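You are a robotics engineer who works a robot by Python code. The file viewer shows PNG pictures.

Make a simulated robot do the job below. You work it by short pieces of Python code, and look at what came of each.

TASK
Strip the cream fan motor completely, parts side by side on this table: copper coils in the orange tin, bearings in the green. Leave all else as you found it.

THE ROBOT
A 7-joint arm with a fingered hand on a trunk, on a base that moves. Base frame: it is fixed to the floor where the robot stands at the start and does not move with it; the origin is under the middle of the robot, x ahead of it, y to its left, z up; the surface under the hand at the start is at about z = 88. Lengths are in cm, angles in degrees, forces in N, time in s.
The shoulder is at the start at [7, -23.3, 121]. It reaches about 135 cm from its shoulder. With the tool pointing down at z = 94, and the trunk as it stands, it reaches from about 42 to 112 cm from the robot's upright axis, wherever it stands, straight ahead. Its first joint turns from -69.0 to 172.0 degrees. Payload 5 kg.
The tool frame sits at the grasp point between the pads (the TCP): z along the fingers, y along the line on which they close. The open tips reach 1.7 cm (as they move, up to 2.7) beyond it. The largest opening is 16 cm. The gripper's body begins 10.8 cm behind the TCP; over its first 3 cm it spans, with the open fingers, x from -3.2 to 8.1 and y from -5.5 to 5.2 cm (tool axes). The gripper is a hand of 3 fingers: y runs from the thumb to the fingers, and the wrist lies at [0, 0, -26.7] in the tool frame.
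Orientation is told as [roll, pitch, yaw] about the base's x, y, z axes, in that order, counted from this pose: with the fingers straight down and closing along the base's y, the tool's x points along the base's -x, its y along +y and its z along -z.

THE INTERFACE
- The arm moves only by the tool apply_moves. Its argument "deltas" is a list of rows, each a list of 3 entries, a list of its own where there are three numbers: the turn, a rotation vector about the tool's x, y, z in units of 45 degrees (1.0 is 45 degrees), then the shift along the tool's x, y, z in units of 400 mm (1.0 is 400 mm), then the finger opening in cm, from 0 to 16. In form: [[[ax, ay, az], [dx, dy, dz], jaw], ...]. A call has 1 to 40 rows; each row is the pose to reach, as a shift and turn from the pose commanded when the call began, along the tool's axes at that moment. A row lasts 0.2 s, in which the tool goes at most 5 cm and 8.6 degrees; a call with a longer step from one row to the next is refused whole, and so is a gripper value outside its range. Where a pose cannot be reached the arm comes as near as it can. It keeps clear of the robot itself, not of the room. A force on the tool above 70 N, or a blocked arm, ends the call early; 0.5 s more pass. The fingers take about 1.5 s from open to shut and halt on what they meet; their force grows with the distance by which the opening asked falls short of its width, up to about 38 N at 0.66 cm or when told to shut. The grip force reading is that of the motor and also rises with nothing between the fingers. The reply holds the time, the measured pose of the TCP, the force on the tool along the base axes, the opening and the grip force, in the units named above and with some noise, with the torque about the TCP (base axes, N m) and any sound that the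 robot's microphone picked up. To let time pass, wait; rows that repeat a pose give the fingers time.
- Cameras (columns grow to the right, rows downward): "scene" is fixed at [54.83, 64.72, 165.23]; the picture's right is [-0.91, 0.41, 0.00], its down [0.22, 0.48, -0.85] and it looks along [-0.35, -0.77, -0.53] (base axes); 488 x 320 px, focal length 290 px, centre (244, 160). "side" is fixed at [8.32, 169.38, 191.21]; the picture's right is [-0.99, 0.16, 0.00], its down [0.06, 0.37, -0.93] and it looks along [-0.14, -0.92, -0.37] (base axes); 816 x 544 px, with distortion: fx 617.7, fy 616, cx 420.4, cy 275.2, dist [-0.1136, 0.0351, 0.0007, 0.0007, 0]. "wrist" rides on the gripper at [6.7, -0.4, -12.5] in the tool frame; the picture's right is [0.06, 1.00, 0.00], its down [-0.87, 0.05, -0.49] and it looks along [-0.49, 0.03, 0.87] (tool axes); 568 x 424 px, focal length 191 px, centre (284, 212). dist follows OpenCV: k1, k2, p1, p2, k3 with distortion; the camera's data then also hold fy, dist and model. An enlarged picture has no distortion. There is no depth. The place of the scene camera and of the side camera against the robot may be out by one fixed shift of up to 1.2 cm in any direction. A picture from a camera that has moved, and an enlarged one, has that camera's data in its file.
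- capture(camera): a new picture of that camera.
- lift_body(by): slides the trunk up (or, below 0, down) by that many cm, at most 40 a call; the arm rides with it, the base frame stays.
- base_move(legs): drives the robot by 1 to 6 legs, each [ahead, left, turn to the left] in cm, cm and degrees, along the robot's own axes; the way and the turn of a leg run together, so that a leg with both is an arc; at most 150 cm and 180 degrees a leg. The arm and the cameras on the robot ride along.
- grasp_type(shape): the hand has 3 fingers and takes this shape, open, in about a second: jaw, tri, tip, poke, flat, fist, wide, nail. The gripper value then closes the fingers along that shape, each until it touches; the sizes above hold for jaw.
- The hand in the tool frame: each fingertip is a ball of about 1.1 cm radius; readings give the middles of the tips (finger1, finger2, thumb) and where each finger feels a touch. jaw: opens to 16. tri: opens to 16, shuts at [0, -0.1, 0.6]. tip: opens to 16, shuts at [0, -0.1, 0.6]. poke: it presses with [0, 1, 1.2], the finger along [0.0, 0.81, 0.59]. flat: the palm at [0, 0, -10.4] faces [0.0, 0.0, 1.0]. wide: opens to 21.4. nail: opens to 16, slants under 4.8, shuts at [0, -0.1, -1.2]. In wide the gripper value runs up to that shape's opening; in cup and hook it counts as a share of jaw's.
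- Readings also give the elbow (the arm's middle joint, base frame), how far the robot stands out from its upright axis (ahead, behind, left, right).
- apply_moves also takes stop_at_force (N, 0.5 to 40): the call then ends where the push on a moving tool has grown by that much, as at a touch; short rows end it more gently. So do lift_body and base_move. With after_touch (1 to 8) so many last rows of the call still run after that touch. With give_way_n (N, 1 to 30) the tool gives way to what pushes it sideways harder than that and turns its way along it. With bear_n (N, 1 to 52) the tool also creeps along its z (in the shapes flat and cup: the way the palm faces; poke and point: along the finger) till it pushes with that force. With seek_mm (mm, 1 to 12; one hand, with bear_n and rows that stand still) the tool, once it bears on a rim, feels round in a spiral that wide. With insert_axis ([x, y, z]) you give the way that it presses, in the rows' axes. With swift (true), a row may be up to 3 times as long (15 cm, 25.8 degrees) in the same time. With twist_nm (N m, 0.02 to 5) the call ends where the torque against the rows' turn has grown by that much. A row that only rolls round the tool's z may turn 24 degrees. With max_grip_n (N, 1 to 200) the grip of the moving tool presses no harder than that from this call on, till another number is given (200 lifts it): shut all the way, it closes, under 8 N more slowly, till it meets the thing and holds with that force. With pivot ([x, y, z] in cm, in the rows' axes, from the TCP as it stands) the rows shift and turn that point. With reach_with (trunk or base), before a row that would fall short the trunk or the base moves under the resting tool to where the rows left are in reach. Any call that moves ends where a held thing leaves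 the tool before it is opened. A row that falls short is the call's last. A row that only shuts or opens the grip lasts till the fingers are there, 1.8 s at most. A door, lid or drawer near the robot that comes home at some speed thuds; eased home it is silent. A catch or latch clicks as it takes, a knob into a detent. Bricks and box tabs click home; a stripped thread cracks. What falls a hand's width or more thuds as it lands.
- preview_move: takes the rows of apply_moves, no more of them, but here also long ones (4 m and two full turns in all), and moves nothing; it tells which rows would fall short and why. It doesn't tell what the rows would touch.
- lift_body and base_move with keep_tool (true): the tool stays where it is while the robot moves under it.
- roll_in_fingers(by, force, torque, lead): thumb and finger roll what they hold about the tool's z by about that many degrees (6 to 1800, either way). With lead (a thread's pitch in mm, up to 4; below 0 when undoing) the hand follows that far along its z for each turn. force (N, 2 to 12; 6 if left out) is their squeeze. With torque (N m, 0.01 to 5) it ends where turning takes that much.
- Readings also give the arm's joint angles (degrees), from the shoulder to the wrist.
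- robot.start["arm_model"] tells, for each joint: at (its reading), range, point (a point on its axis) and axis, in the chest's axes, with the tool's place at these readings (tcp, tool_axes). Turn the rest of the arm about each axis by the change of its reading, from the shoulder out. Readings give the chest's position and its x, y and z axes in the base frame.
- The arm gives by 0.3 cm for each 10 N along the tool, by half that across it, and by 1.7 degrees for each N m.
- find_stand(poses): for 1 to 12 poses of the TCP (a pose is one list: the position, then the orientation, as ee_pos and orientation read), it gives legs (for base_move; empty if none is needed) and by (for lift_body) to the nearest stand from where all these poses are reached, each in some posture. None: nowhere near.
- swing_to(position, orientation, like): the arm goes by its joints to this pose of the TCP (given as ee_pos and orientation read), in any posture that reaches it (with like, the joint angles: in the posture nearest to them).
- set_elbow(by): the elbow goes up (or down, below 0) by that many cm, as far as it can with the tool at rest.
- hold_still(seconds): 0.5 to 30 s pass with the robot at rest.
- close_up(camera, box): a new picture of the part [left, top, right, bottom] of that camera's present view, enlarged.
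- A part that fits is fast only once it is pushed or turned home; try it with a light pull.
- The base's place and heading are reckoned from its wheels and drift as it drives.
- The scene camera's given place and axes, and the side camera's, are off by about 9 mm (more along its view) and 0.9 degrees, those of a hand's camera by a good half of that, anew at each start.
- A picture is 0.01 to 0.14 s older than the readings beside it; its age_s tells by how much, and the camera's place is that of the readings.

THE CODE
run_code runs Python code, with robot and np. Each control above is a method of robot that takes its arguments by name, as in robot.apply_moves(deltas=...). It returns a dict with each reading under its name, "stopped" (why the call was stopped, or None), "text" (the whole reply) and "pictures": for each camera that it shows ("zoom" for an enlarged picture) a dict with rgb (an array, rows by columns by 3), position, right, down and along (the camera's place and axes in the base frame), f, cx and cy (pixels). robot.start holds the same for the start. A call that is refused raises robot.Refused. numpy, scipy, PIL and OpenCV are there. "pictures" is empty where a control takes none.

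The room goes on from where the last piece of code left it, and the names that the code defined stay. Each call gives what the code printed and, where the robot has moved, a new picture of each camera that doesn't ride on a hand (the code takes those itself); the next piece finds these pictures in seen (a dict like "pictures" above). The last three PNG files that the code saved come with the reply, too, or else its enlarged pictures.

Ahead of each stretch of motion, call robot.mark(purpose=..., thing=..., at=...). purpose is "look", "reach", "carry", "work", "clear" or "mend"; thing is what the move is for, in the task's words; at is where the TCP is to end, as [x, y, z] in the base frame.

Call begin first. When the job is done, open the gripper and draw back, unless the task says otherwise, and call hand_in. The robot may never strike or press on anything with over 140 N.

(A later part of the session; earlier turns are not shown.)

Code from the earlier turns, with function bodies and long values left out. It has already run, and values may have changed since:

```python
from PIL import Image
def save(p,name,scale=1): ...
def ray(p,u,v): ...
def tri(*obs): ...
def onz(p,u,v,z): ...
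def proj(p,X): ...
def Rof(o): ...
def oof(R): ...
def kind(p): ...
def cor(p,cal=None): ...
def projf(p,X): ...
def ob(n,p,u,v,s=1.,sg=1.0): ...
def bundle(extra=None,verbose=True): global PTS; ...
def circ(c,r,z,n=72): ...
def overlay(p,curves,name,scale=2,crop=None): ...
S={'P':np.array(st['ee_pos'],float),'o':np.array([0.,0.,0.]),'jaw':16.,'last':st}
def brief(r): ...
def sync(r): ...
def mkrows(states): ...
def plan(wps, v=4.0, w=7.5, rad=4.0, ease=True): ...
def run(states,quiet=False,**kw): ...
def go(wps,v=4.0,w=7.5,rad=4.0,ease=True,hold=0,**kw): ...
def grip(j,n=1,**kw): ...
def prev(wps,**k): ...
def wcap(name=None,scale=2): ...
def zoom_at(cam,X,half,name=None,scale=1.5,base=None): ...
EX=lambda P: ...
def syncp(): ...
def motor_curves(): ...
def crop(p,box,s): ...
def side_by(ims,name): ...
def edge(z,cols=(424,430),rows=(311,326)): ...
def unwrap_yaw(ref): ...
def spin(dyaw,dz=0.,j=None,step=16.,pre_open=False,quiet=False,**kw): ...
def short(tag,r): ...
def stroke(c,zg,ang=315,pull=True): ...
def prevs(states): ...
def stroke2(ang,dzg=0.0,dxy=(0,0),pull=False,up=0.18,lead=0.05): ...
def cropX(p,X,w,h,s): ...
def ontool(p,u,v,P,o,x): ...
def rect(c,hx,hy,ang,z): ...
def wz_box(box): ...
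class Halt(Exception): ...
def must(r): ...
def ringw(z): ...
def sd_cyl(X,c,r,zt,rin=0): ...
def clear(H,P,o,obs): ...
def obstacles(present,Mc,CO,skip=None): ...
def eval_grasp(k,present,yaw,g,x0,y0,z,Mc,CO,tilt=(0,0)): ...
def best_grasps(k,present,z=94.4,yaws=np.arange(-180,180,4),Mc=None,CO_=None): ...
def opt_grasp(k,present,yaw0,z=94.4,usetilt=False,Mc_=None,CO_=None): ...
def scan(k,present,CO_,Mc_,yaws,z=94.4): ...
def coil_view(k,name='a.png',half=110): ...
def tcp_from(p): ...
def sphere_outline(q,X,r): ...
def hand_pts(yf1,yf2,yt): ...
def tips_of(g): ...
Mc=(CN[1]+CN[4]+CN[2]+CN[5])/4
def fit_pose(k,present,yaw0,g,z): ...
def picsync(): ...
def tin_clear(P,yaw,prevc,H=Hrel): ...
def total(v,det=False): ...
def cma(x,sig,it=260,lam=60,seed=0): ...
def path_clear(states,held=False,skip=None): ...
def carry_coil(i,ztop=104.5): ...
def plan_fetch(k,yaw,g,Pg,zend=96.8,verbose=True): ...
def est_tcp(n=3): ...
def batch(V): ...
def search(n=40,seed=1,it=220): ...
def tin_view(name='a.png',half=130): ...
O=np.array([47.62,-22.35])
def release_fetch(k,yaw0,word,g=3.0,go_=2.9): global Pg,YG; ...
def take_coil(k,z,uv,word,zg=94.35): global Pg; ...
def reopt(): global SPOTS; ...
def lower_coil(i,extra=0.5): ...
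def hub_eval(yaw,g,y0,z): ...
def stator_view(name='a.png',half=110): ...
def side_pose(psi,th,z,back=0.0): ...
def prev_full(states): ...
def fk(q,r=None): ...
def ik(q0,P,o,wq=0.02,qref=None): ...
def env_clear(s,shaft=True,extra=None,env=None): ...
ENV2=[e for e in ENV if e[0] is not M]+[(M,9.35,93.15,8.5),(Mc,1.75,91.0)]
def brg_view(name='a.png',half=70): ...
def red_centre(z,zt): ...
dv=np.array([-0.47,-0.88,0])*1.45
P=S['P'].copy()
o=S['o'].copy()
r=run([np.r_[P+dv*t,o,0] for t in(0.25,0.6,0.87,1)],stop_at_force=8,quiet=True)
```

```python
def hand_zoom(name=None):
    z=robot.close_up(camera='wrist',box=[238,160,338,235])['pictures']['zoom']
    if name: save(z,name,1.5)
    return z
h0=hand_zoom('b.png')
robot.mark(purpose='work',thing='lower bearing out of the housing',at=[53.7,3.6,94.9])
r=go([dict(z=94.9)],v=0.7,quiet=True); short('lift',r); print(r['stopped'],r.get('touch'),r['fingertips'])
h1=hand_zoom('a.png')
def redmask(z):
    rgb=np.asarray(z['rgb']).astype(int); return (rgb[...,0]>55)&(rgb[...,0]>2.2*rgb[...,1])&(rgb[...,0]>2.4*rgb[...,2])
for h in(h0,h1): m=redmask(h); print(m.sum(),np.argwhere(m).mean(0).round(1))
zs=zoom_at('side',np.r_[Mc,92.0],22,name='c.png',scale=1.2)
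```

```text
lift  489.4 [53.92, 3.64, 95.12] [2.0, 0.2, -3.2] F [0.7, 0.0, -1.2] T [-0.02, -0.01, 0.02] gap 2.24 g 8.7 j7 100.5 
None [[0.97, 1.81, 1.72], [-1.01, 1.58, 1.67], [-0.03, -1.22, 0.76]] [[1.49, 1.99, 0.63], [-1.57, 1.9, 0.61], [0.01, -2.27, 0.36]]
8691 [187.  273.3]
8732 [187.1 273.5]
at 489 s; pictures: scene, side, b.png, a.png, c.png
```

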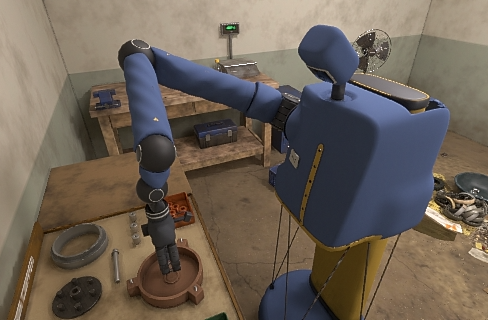

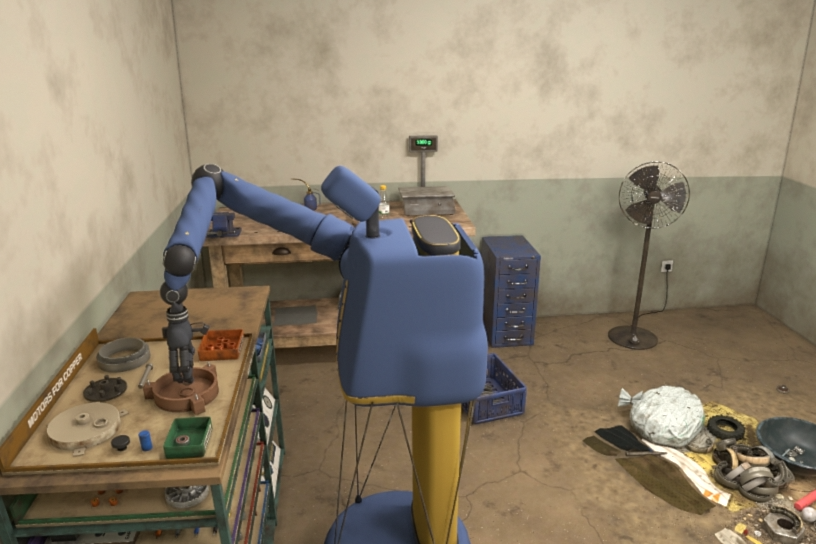

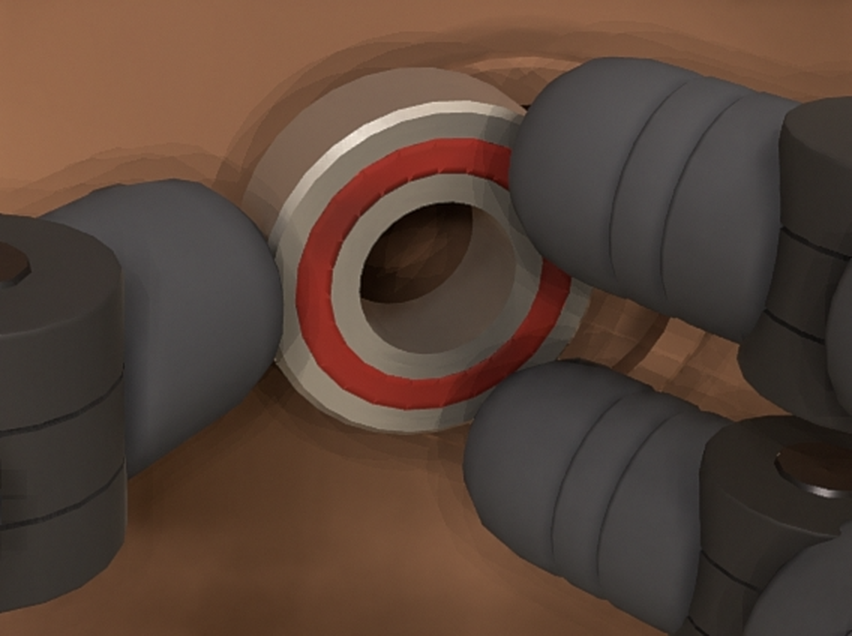

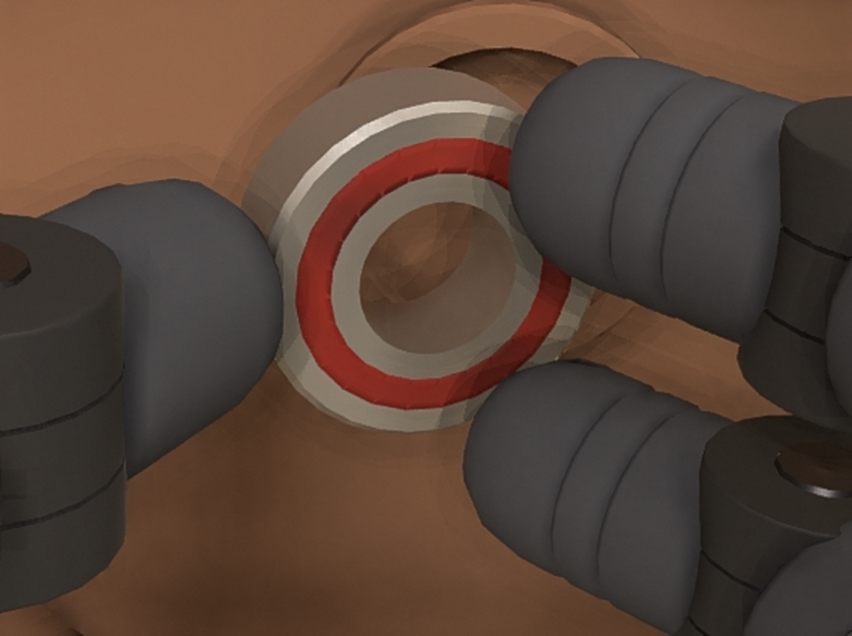

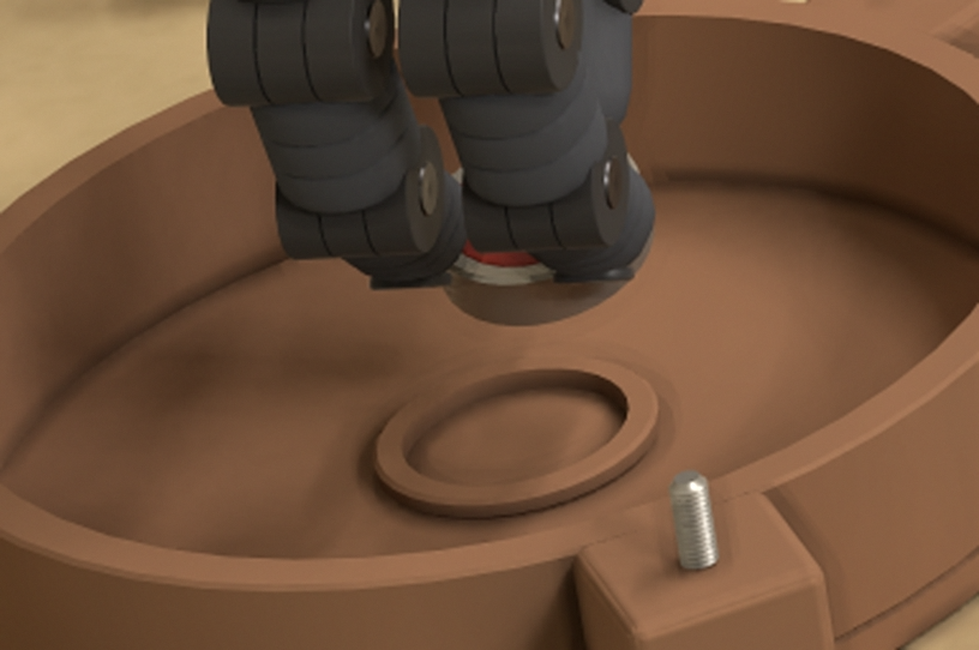

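```python
BR=np.array([[0,0.1,1.9,1.15],[0,1.2,2.5,0.6],[1.1,0.3,2.2,0.6],[-1.1,0.3,2.2,0.6]])
Gc=np.array([48.7,29.4]); T=np.array([46.7,29.2,92.3])
ENV3=[e for e in ENV2 if tuple(np.round(e[0],1))!=(48.7,29.4) and e[1]!=1.75]
s=plan([dict(z=99.0,r=2.5),dict(p=[T[0],T[1],99.0],o=[0,0,-3],r=3),dict(z=96.3)],v=2.6)
ec=env_clear(s[1:],shaft=False,extra=BR,env=ENV3); print(len(s),ec); print(prev_full(s)['text'][:30]); assert ec[0]>0.7
robot.mark(purpose='carry',thing='lower bearing into the green tin',at=T.tolist())
r=must(run(s,quiet=True)); short('over',r); print(r.get('touch'))
h1=hand_zoom(); m=redmask(h1); print(m.sum(),np.argwhere(m).mean(0).round(1))
def green_view(name='a.png',half=120):
    w=wcap(); z=zoom_at('wrist',np.r_[Gc,91.5],half,base=w)
    overlay(z,[rect(Gc,4.85,6.1,0,92.7),circ([50.6,29.7],1.75,90.45)],name,2); print('tcp',tcp_from(w)[0].round(2),S['P'].round(2)); return z
zg=green_view()
zs=zoom_at('side',np.r_[Gc,92.5],50); overlay(zs,[rect(Gc,4.85,6.1,0,92.7),circ([50.6,29.7],1.75,90.45)],'c.png',1.5)
```

```text
14 (1.57, [50.6, 14.6, 99.0, 1.1, 0.1, -3.1], [1.1, 0.3, 2.2, 0.6], [49.0, 14.4])
every row is in reach
fingerti
over  492.6 [46.81, 29.3, 96.53] [-0.2, -0.2, -3.3] F [0.1, -0.2, 0.7] T [0.02, 0.01, -0.03] gap 2.24 g 9.2 j7 113.4 
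[[0.94, 1.76, 1.69], [-1.02, 1.57, 1.64], [-0.13, -1.18, 0.72]]
10212 [205.8 271. ]
tcp [46.84 29.08 96.59] [46.7 29.2 96.3]
at 493 s; pictures: scene, side, a.png, c.png
```

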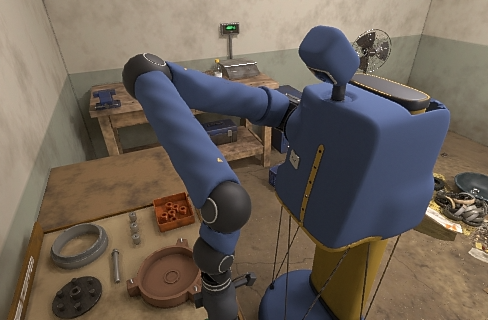

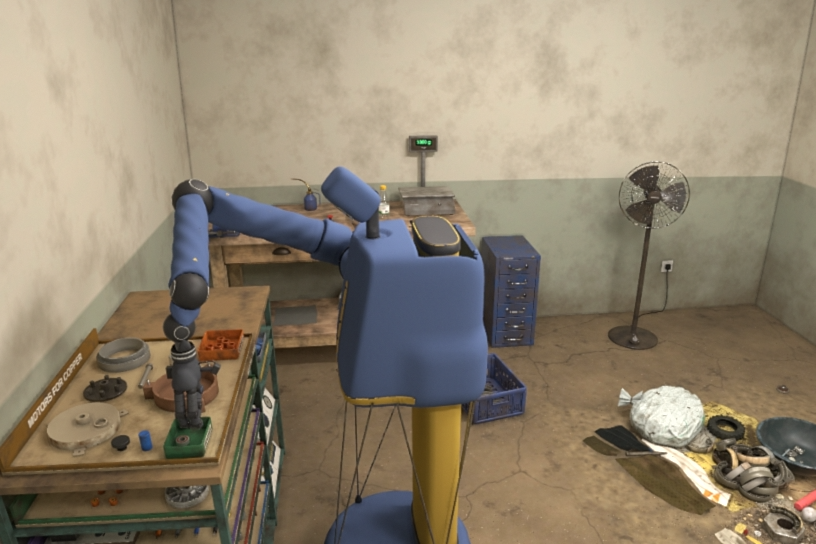

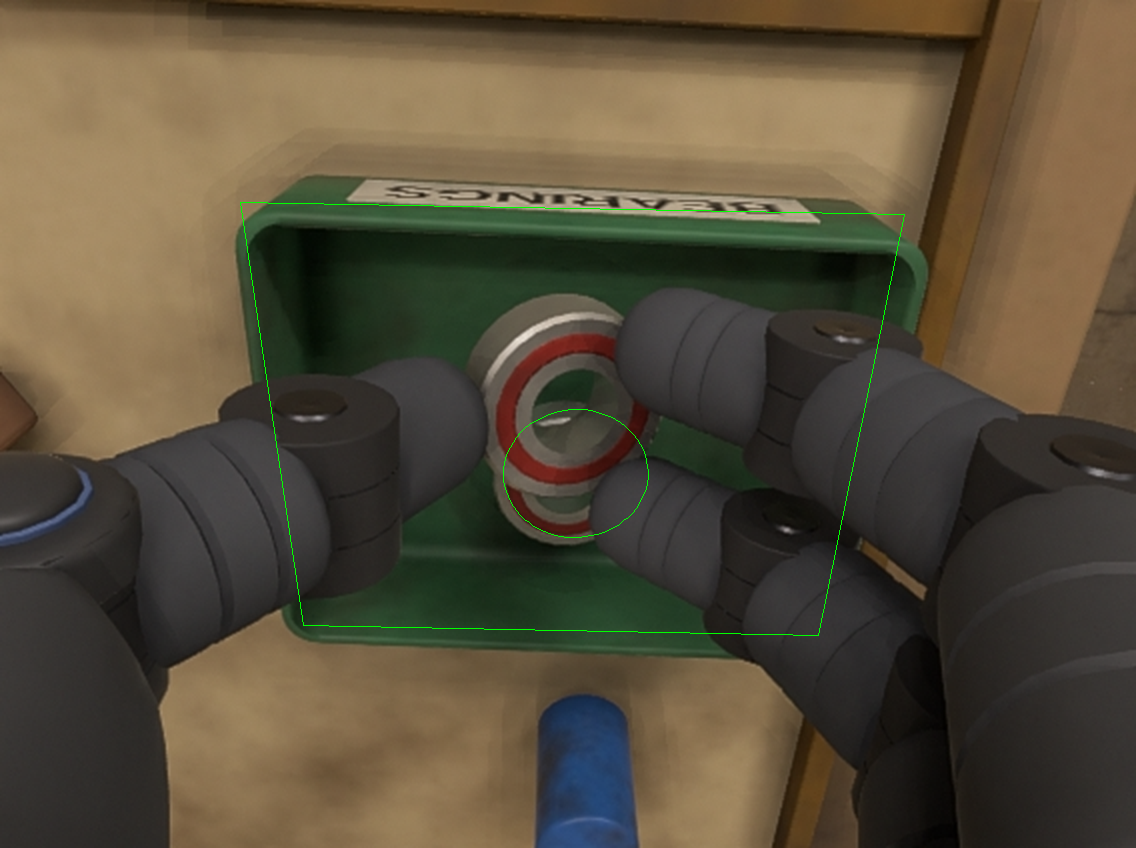

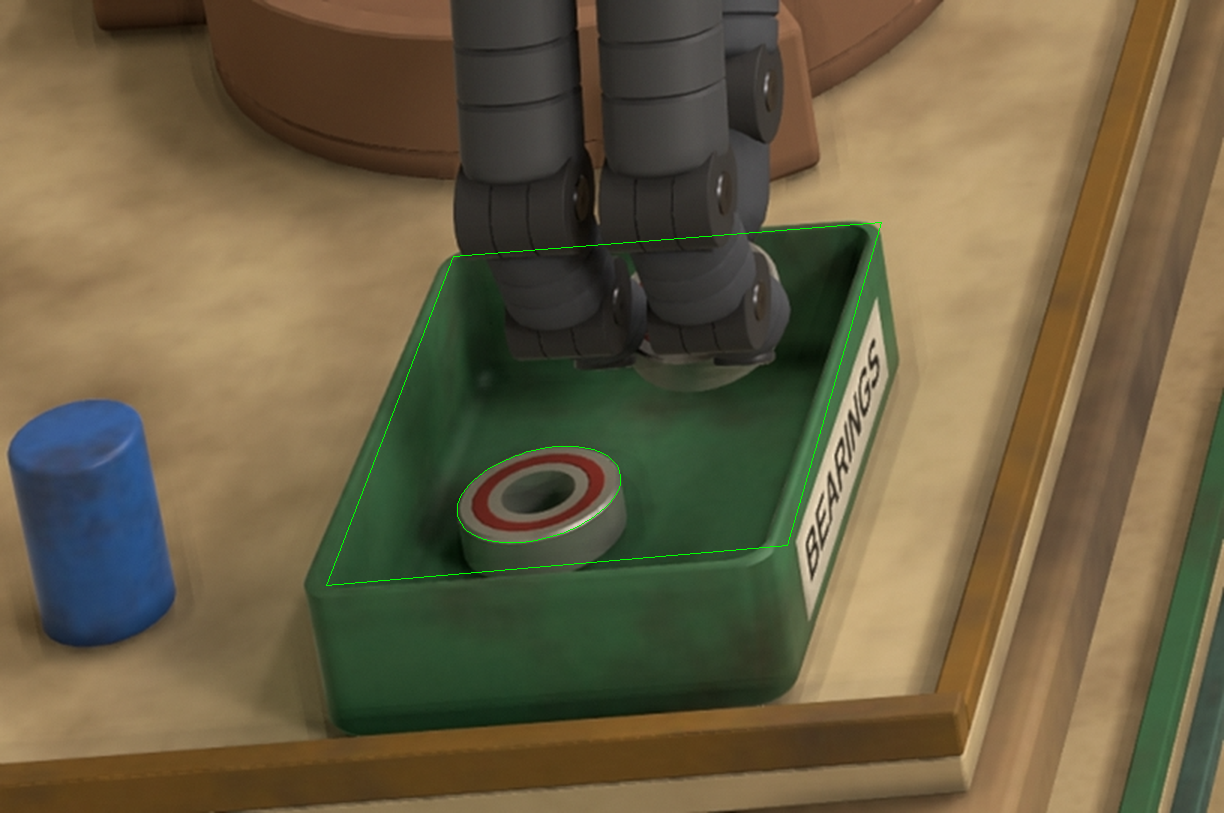

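```python
print('-x wall',[onz(cor(zg),u/2,v/2,92.7)[:2].round(2) for u,v in[(290,225),(880,250)]],'+y',onz(cor(zg),914/2,285/2,92.7)[:2].round(2),'-y',onz(cor(zg),252/2,300/2,92.7)[:2].round(2),'b1',onz(cor(zg),566/2,483/2,90.35)[:2].round(2))
T=np.array([47.2,29.8,92.3]); oT=[0,0,-10]
yf,yt=tips_of(3.4); H=np.vstack([hand_pts(yf,yf,yt),hand_pts(2.0,2.0,2.3)]); X=H[:,:3]@Rof(oT).T+T
dr=np.minimum.reduce([X[:,0]-44.35,53.7-X[:,0],X[:,1]-23.5,35.6-X[:,1]]); dz=X[:,2]-92.7
print('wall',(np.where(dz>0,np.hypot(np.maximum(dr,0),dz),dr)-H[:,3]).min().round(2),'b1',round(clear(H,T,oT,[([50.7,29.65],1.75,90.4)]),2))
S['P'][:]=0.6*S['P']+0.4*tcp_from(wcap())[0]
robot.mark(purpose='carry',thing='lower bearing into the green tin',at=T.tolist())
r=must(go([dict(p=[T[0],T[1],95.0],o=oT,r=0.5),dict(z=93.3)],v=0.9,quiet=True))
r=go([dict(z=91.8)],v=0.3,stop_at_force=1.8,quiet=True); short('down',r); print(r['stopped'],r.get('touch'))
zg=green_view()
zs=zoom_at('side',np.r_[Gc,92.0],40,name='c.png')
```

```text
-x wall [array([44.25, 24.15]), array([44.51, 35.17])] +y [45.16 35.95] -y [45.69 23.24] b1 [50.85 29.47]
wall 0.22 b1 0.31
down stop 495.7 [47.39, 29.88, 92.08] [-0.1, 0.1, -10.1] F [0.1, -0.3, 0.5] T [0.04, -0.02, 0.02] gap 2.36 g 9.7 j7 119.6 
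stopped in row 6: the force on the tool changed by as much as was asked; the commanded pose now lies on the row's line, as far along as the tool got [[1.01, 1.72, 1.57], [-1.03, 1.58, 1.77], [-0.1, -1.28, 0.69]]
tcp [47.3  29.89 92.1 ] [47.39 29.88 92.08]
at 496 s; pictures: scene, side, a.png, c.png
```

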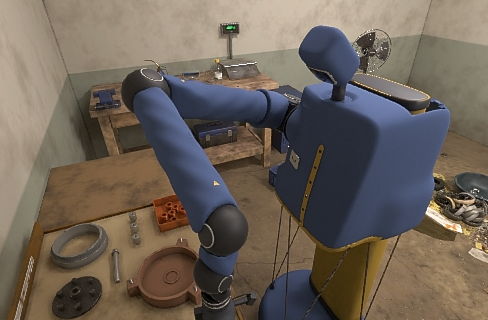

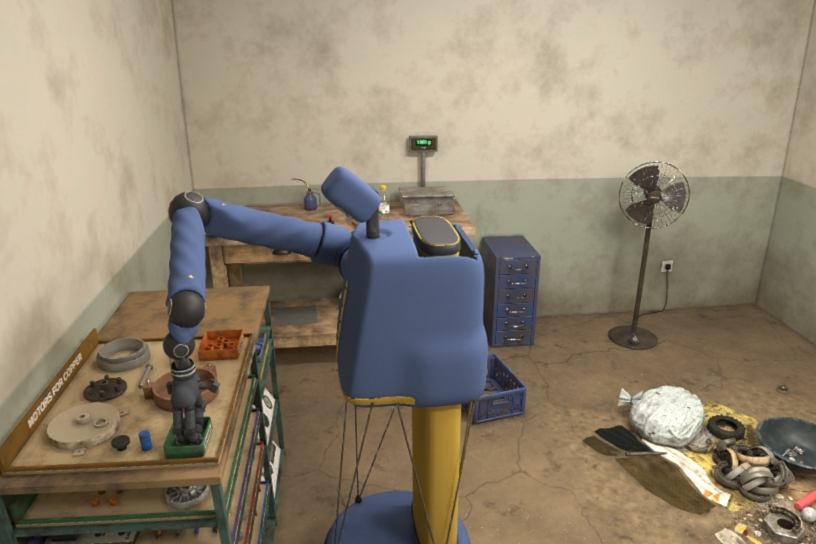

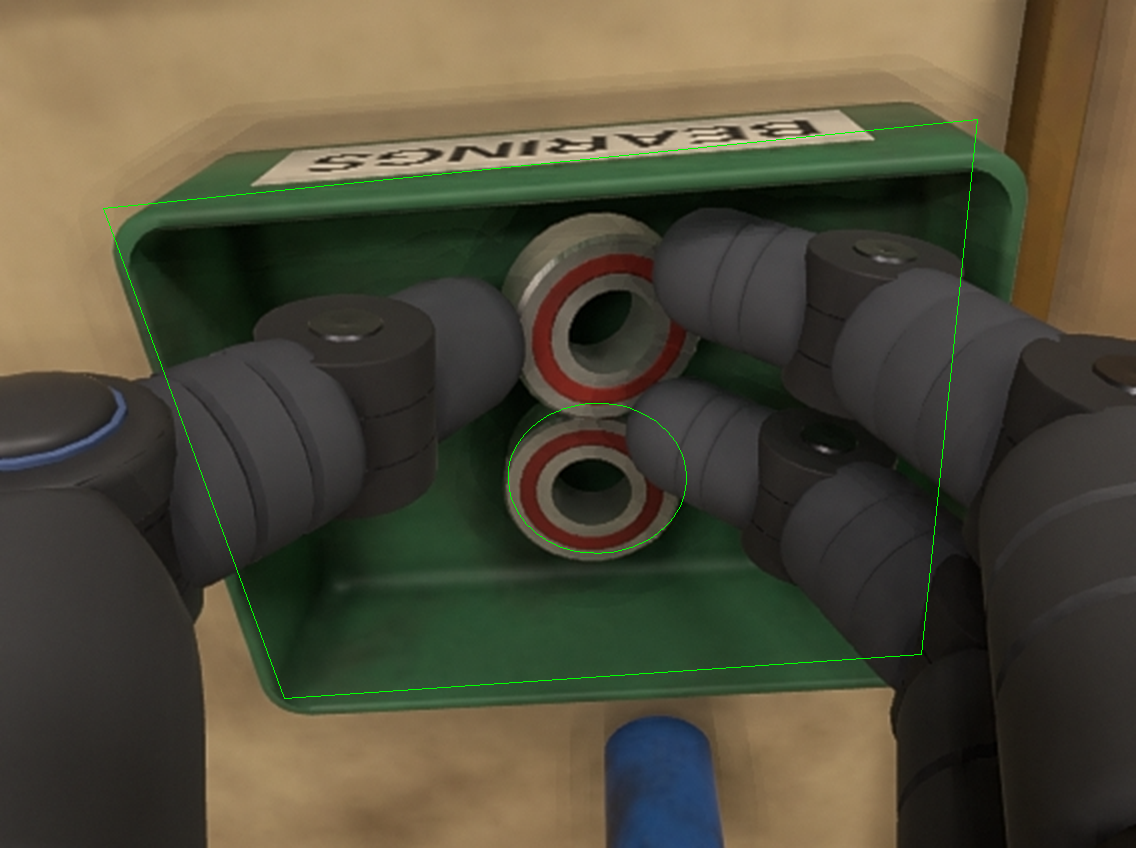

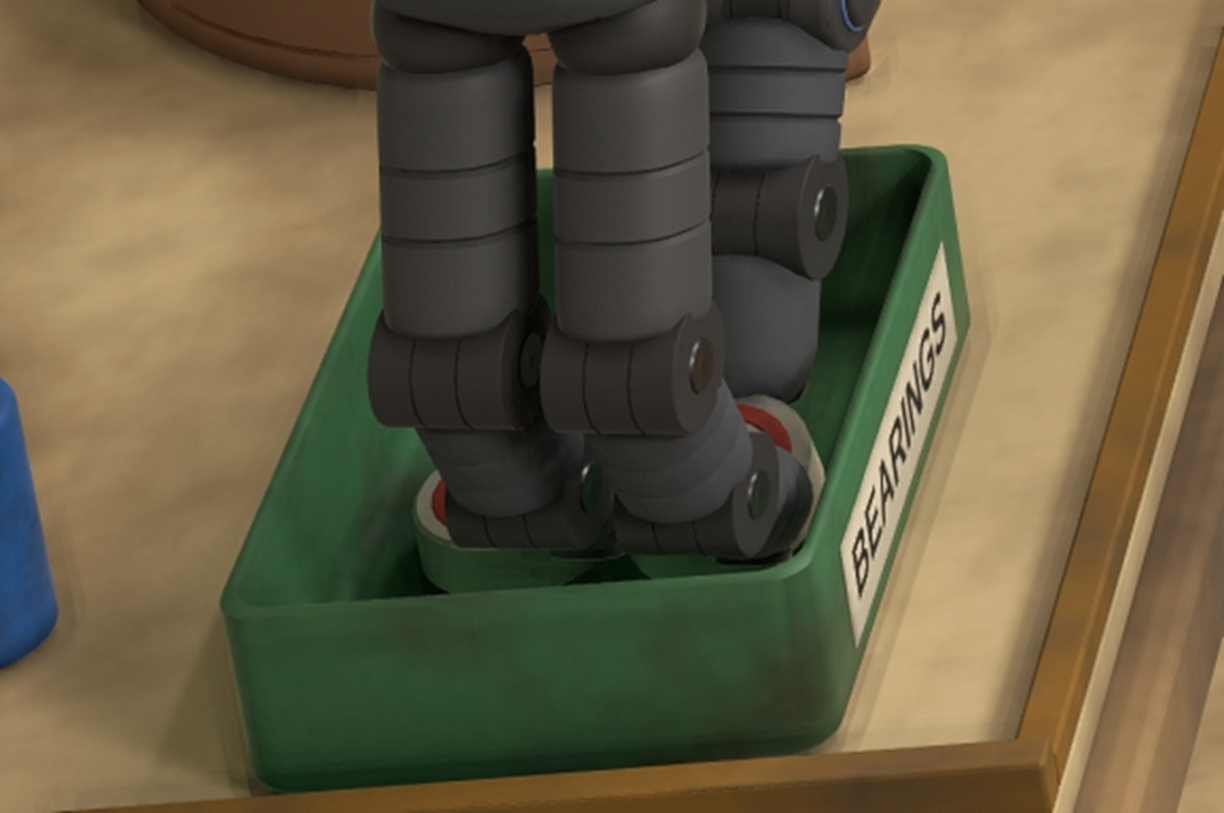

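```python
robot.mark(purpose='clear',thing='lower bearing in the green tin',at=[45,22,115])
P=S['P'].copy(); o=S['o'].copy()
r=must(run([np.r_[P,o,3.0],np.r_[P,o,3.6],np.r_[P,o,3.6]],quiet=True)); short('open',r); print(r.get('touch'))
zg=green_view('b.png')
if not r.get('touch') or not any(r['touch']):
    s=plan([dict(z=99,r=3),dict(p=[45,22,115],yaw=0,j=10)],v=3.5)
    print(prev_full(s)['text'][:30])
    r=must(run(s,quiet=True)); short('back',r)
w=wcap('a.png'); zs=zoom_at('side',np.r_[65,8,90],125,name='c.png')
```

```text
open  497.9 [47.27, 29.87, 92.2] [-0.1, 0.0, -10.1] F [0.4, -0.1, 0.9] T [0.02, 0.01, -0.02] gap 3.6 g 0.0 j7 119.7 
None
tcp [47.43 29.77 92.09] [47.39 29.88 92.08]
every row is in reach
fingerti
back  501.1 [44.91, 21.85, 114.82] [0.0, -0.3, 0.2] F [0.6, -0.6, -0.4] T [-0.01, 0.03, -0.01] gap 9.74 g 0.1 j7 108.4
at 501 s; pictures: scene, side, b.png, a.png, c.png
```

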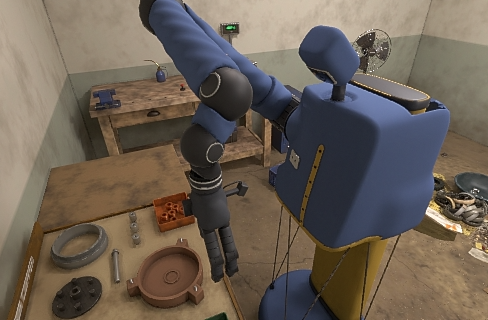

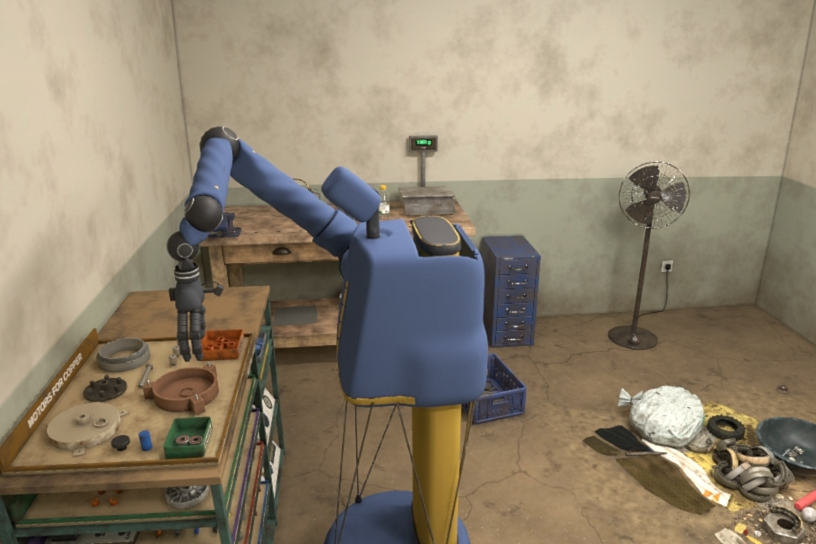

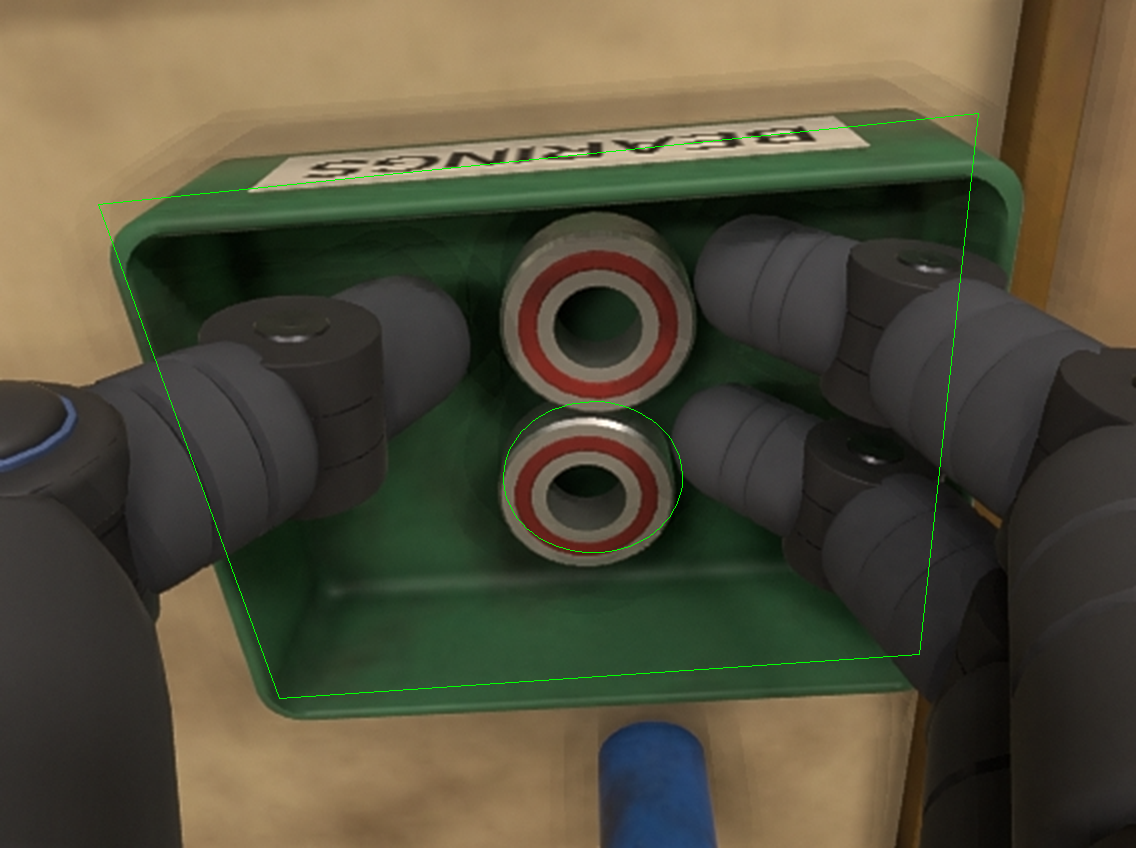

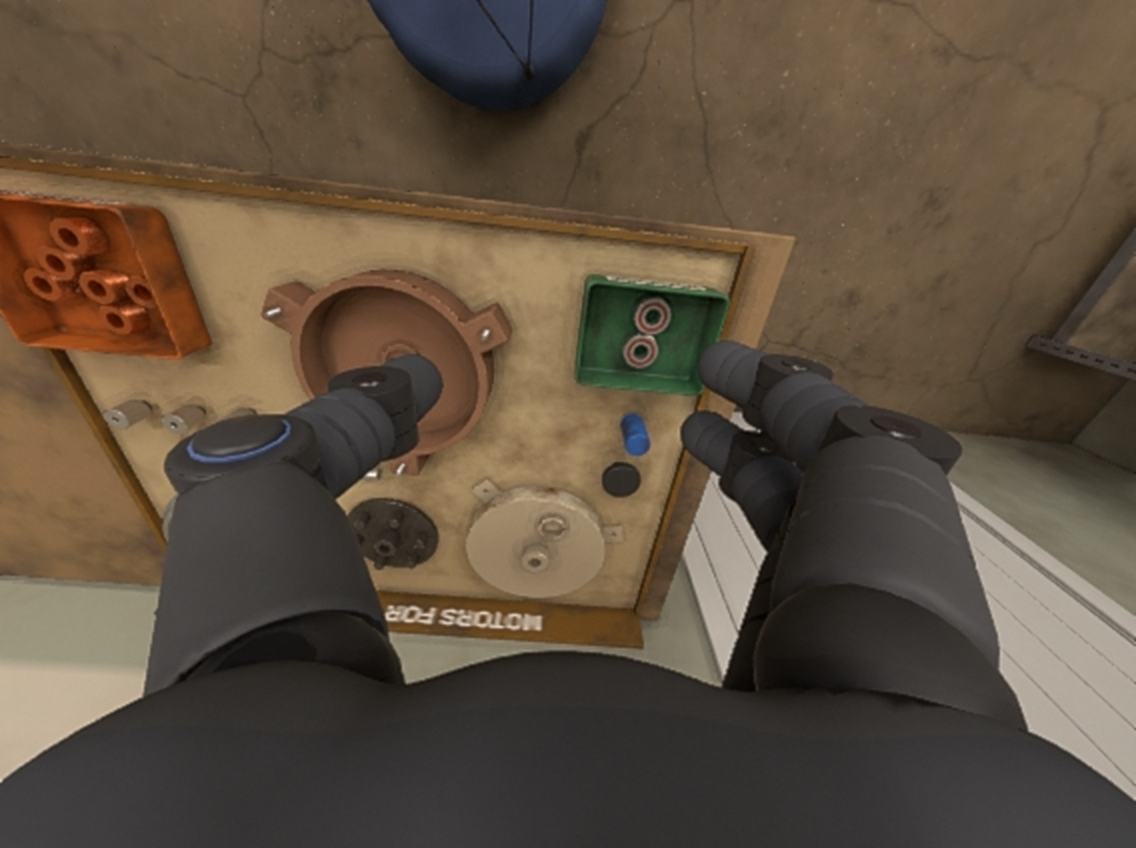

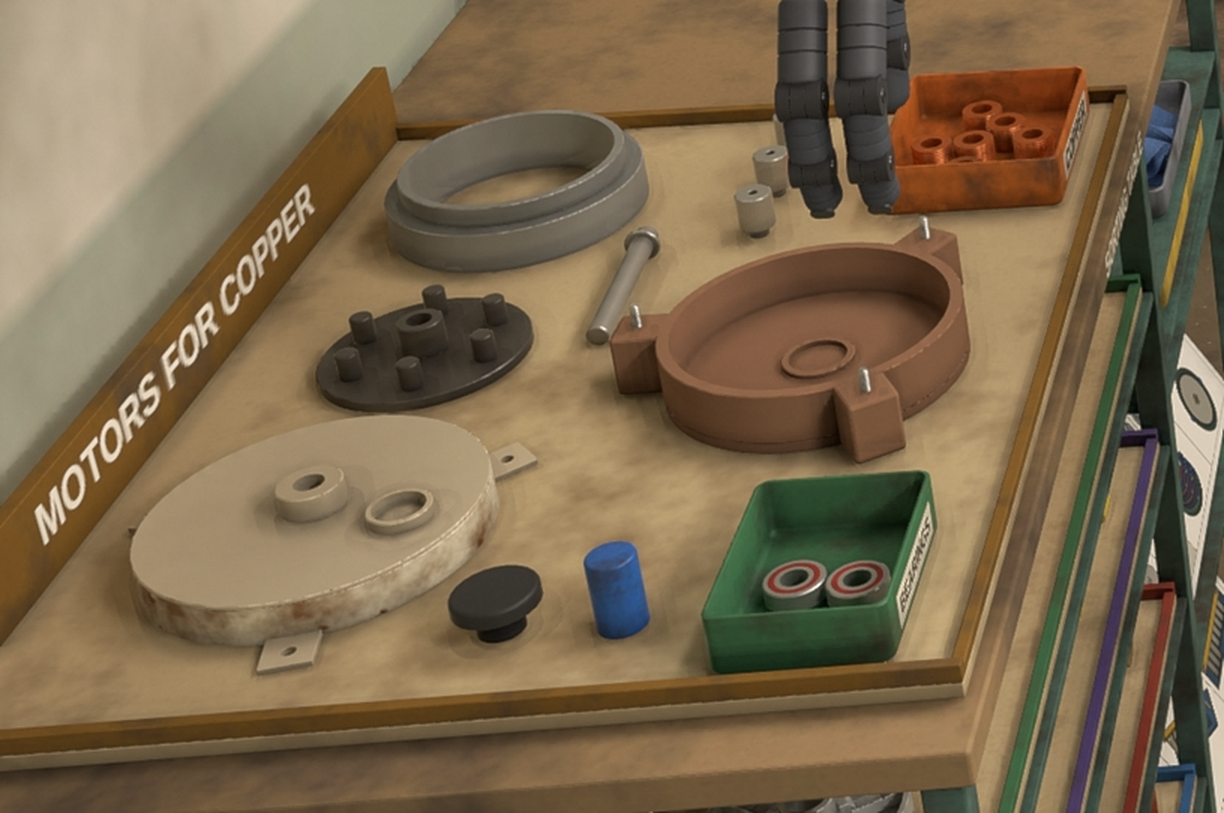

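```python
zc=zoom_at('scene',np.r_[62,-12,91],85,name='a.png',scale=2.2)
z2=zoom_at('scene',np.r_[O,91],28,name='b.png',scale=2)
p_=robot.start['pictures']['side']['rgb']; n_=robot.capture(camera='side')['pictures']['side']['rgb']
Image.fromarray(np.vstack([np.asarray(p_),np.asarray(n_)]).astype(np.uint8)).save('c.png')
```

```text
at 501 s; pictures: a.png, b.png, c.png
```

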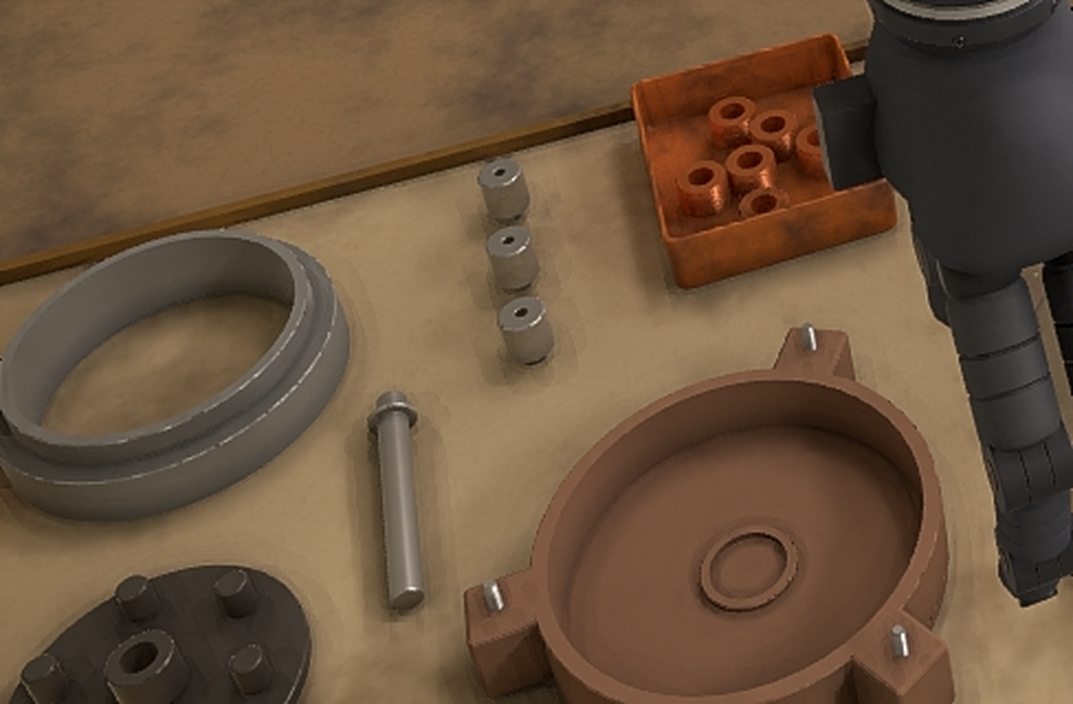

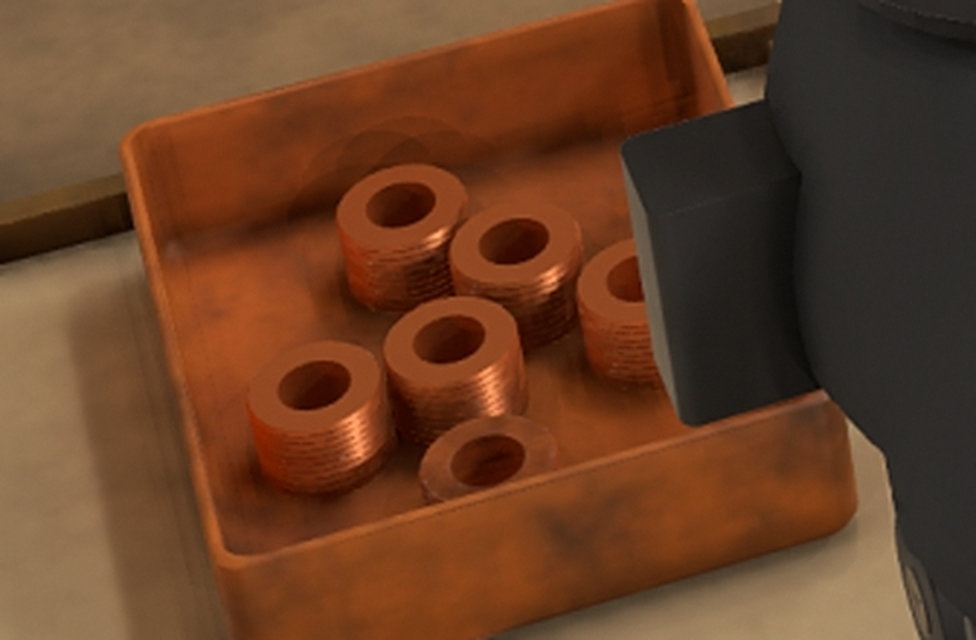

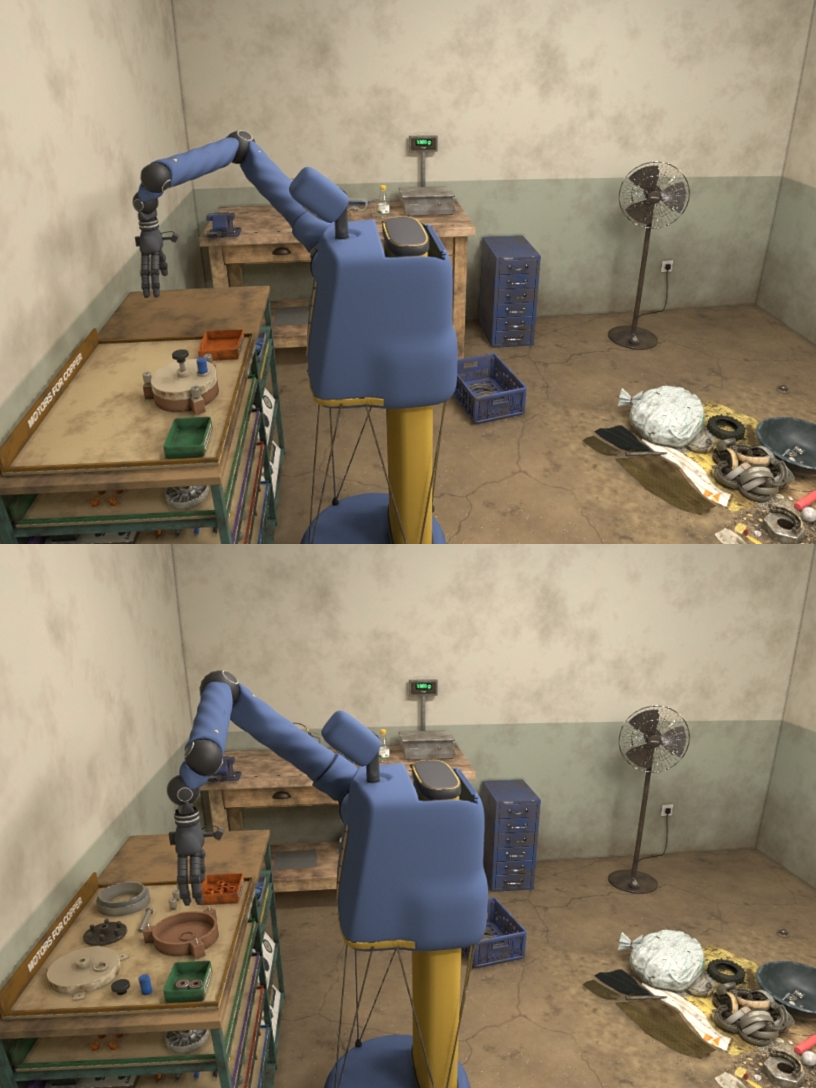

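Request:
hand_in()

```text
Handed in.
```

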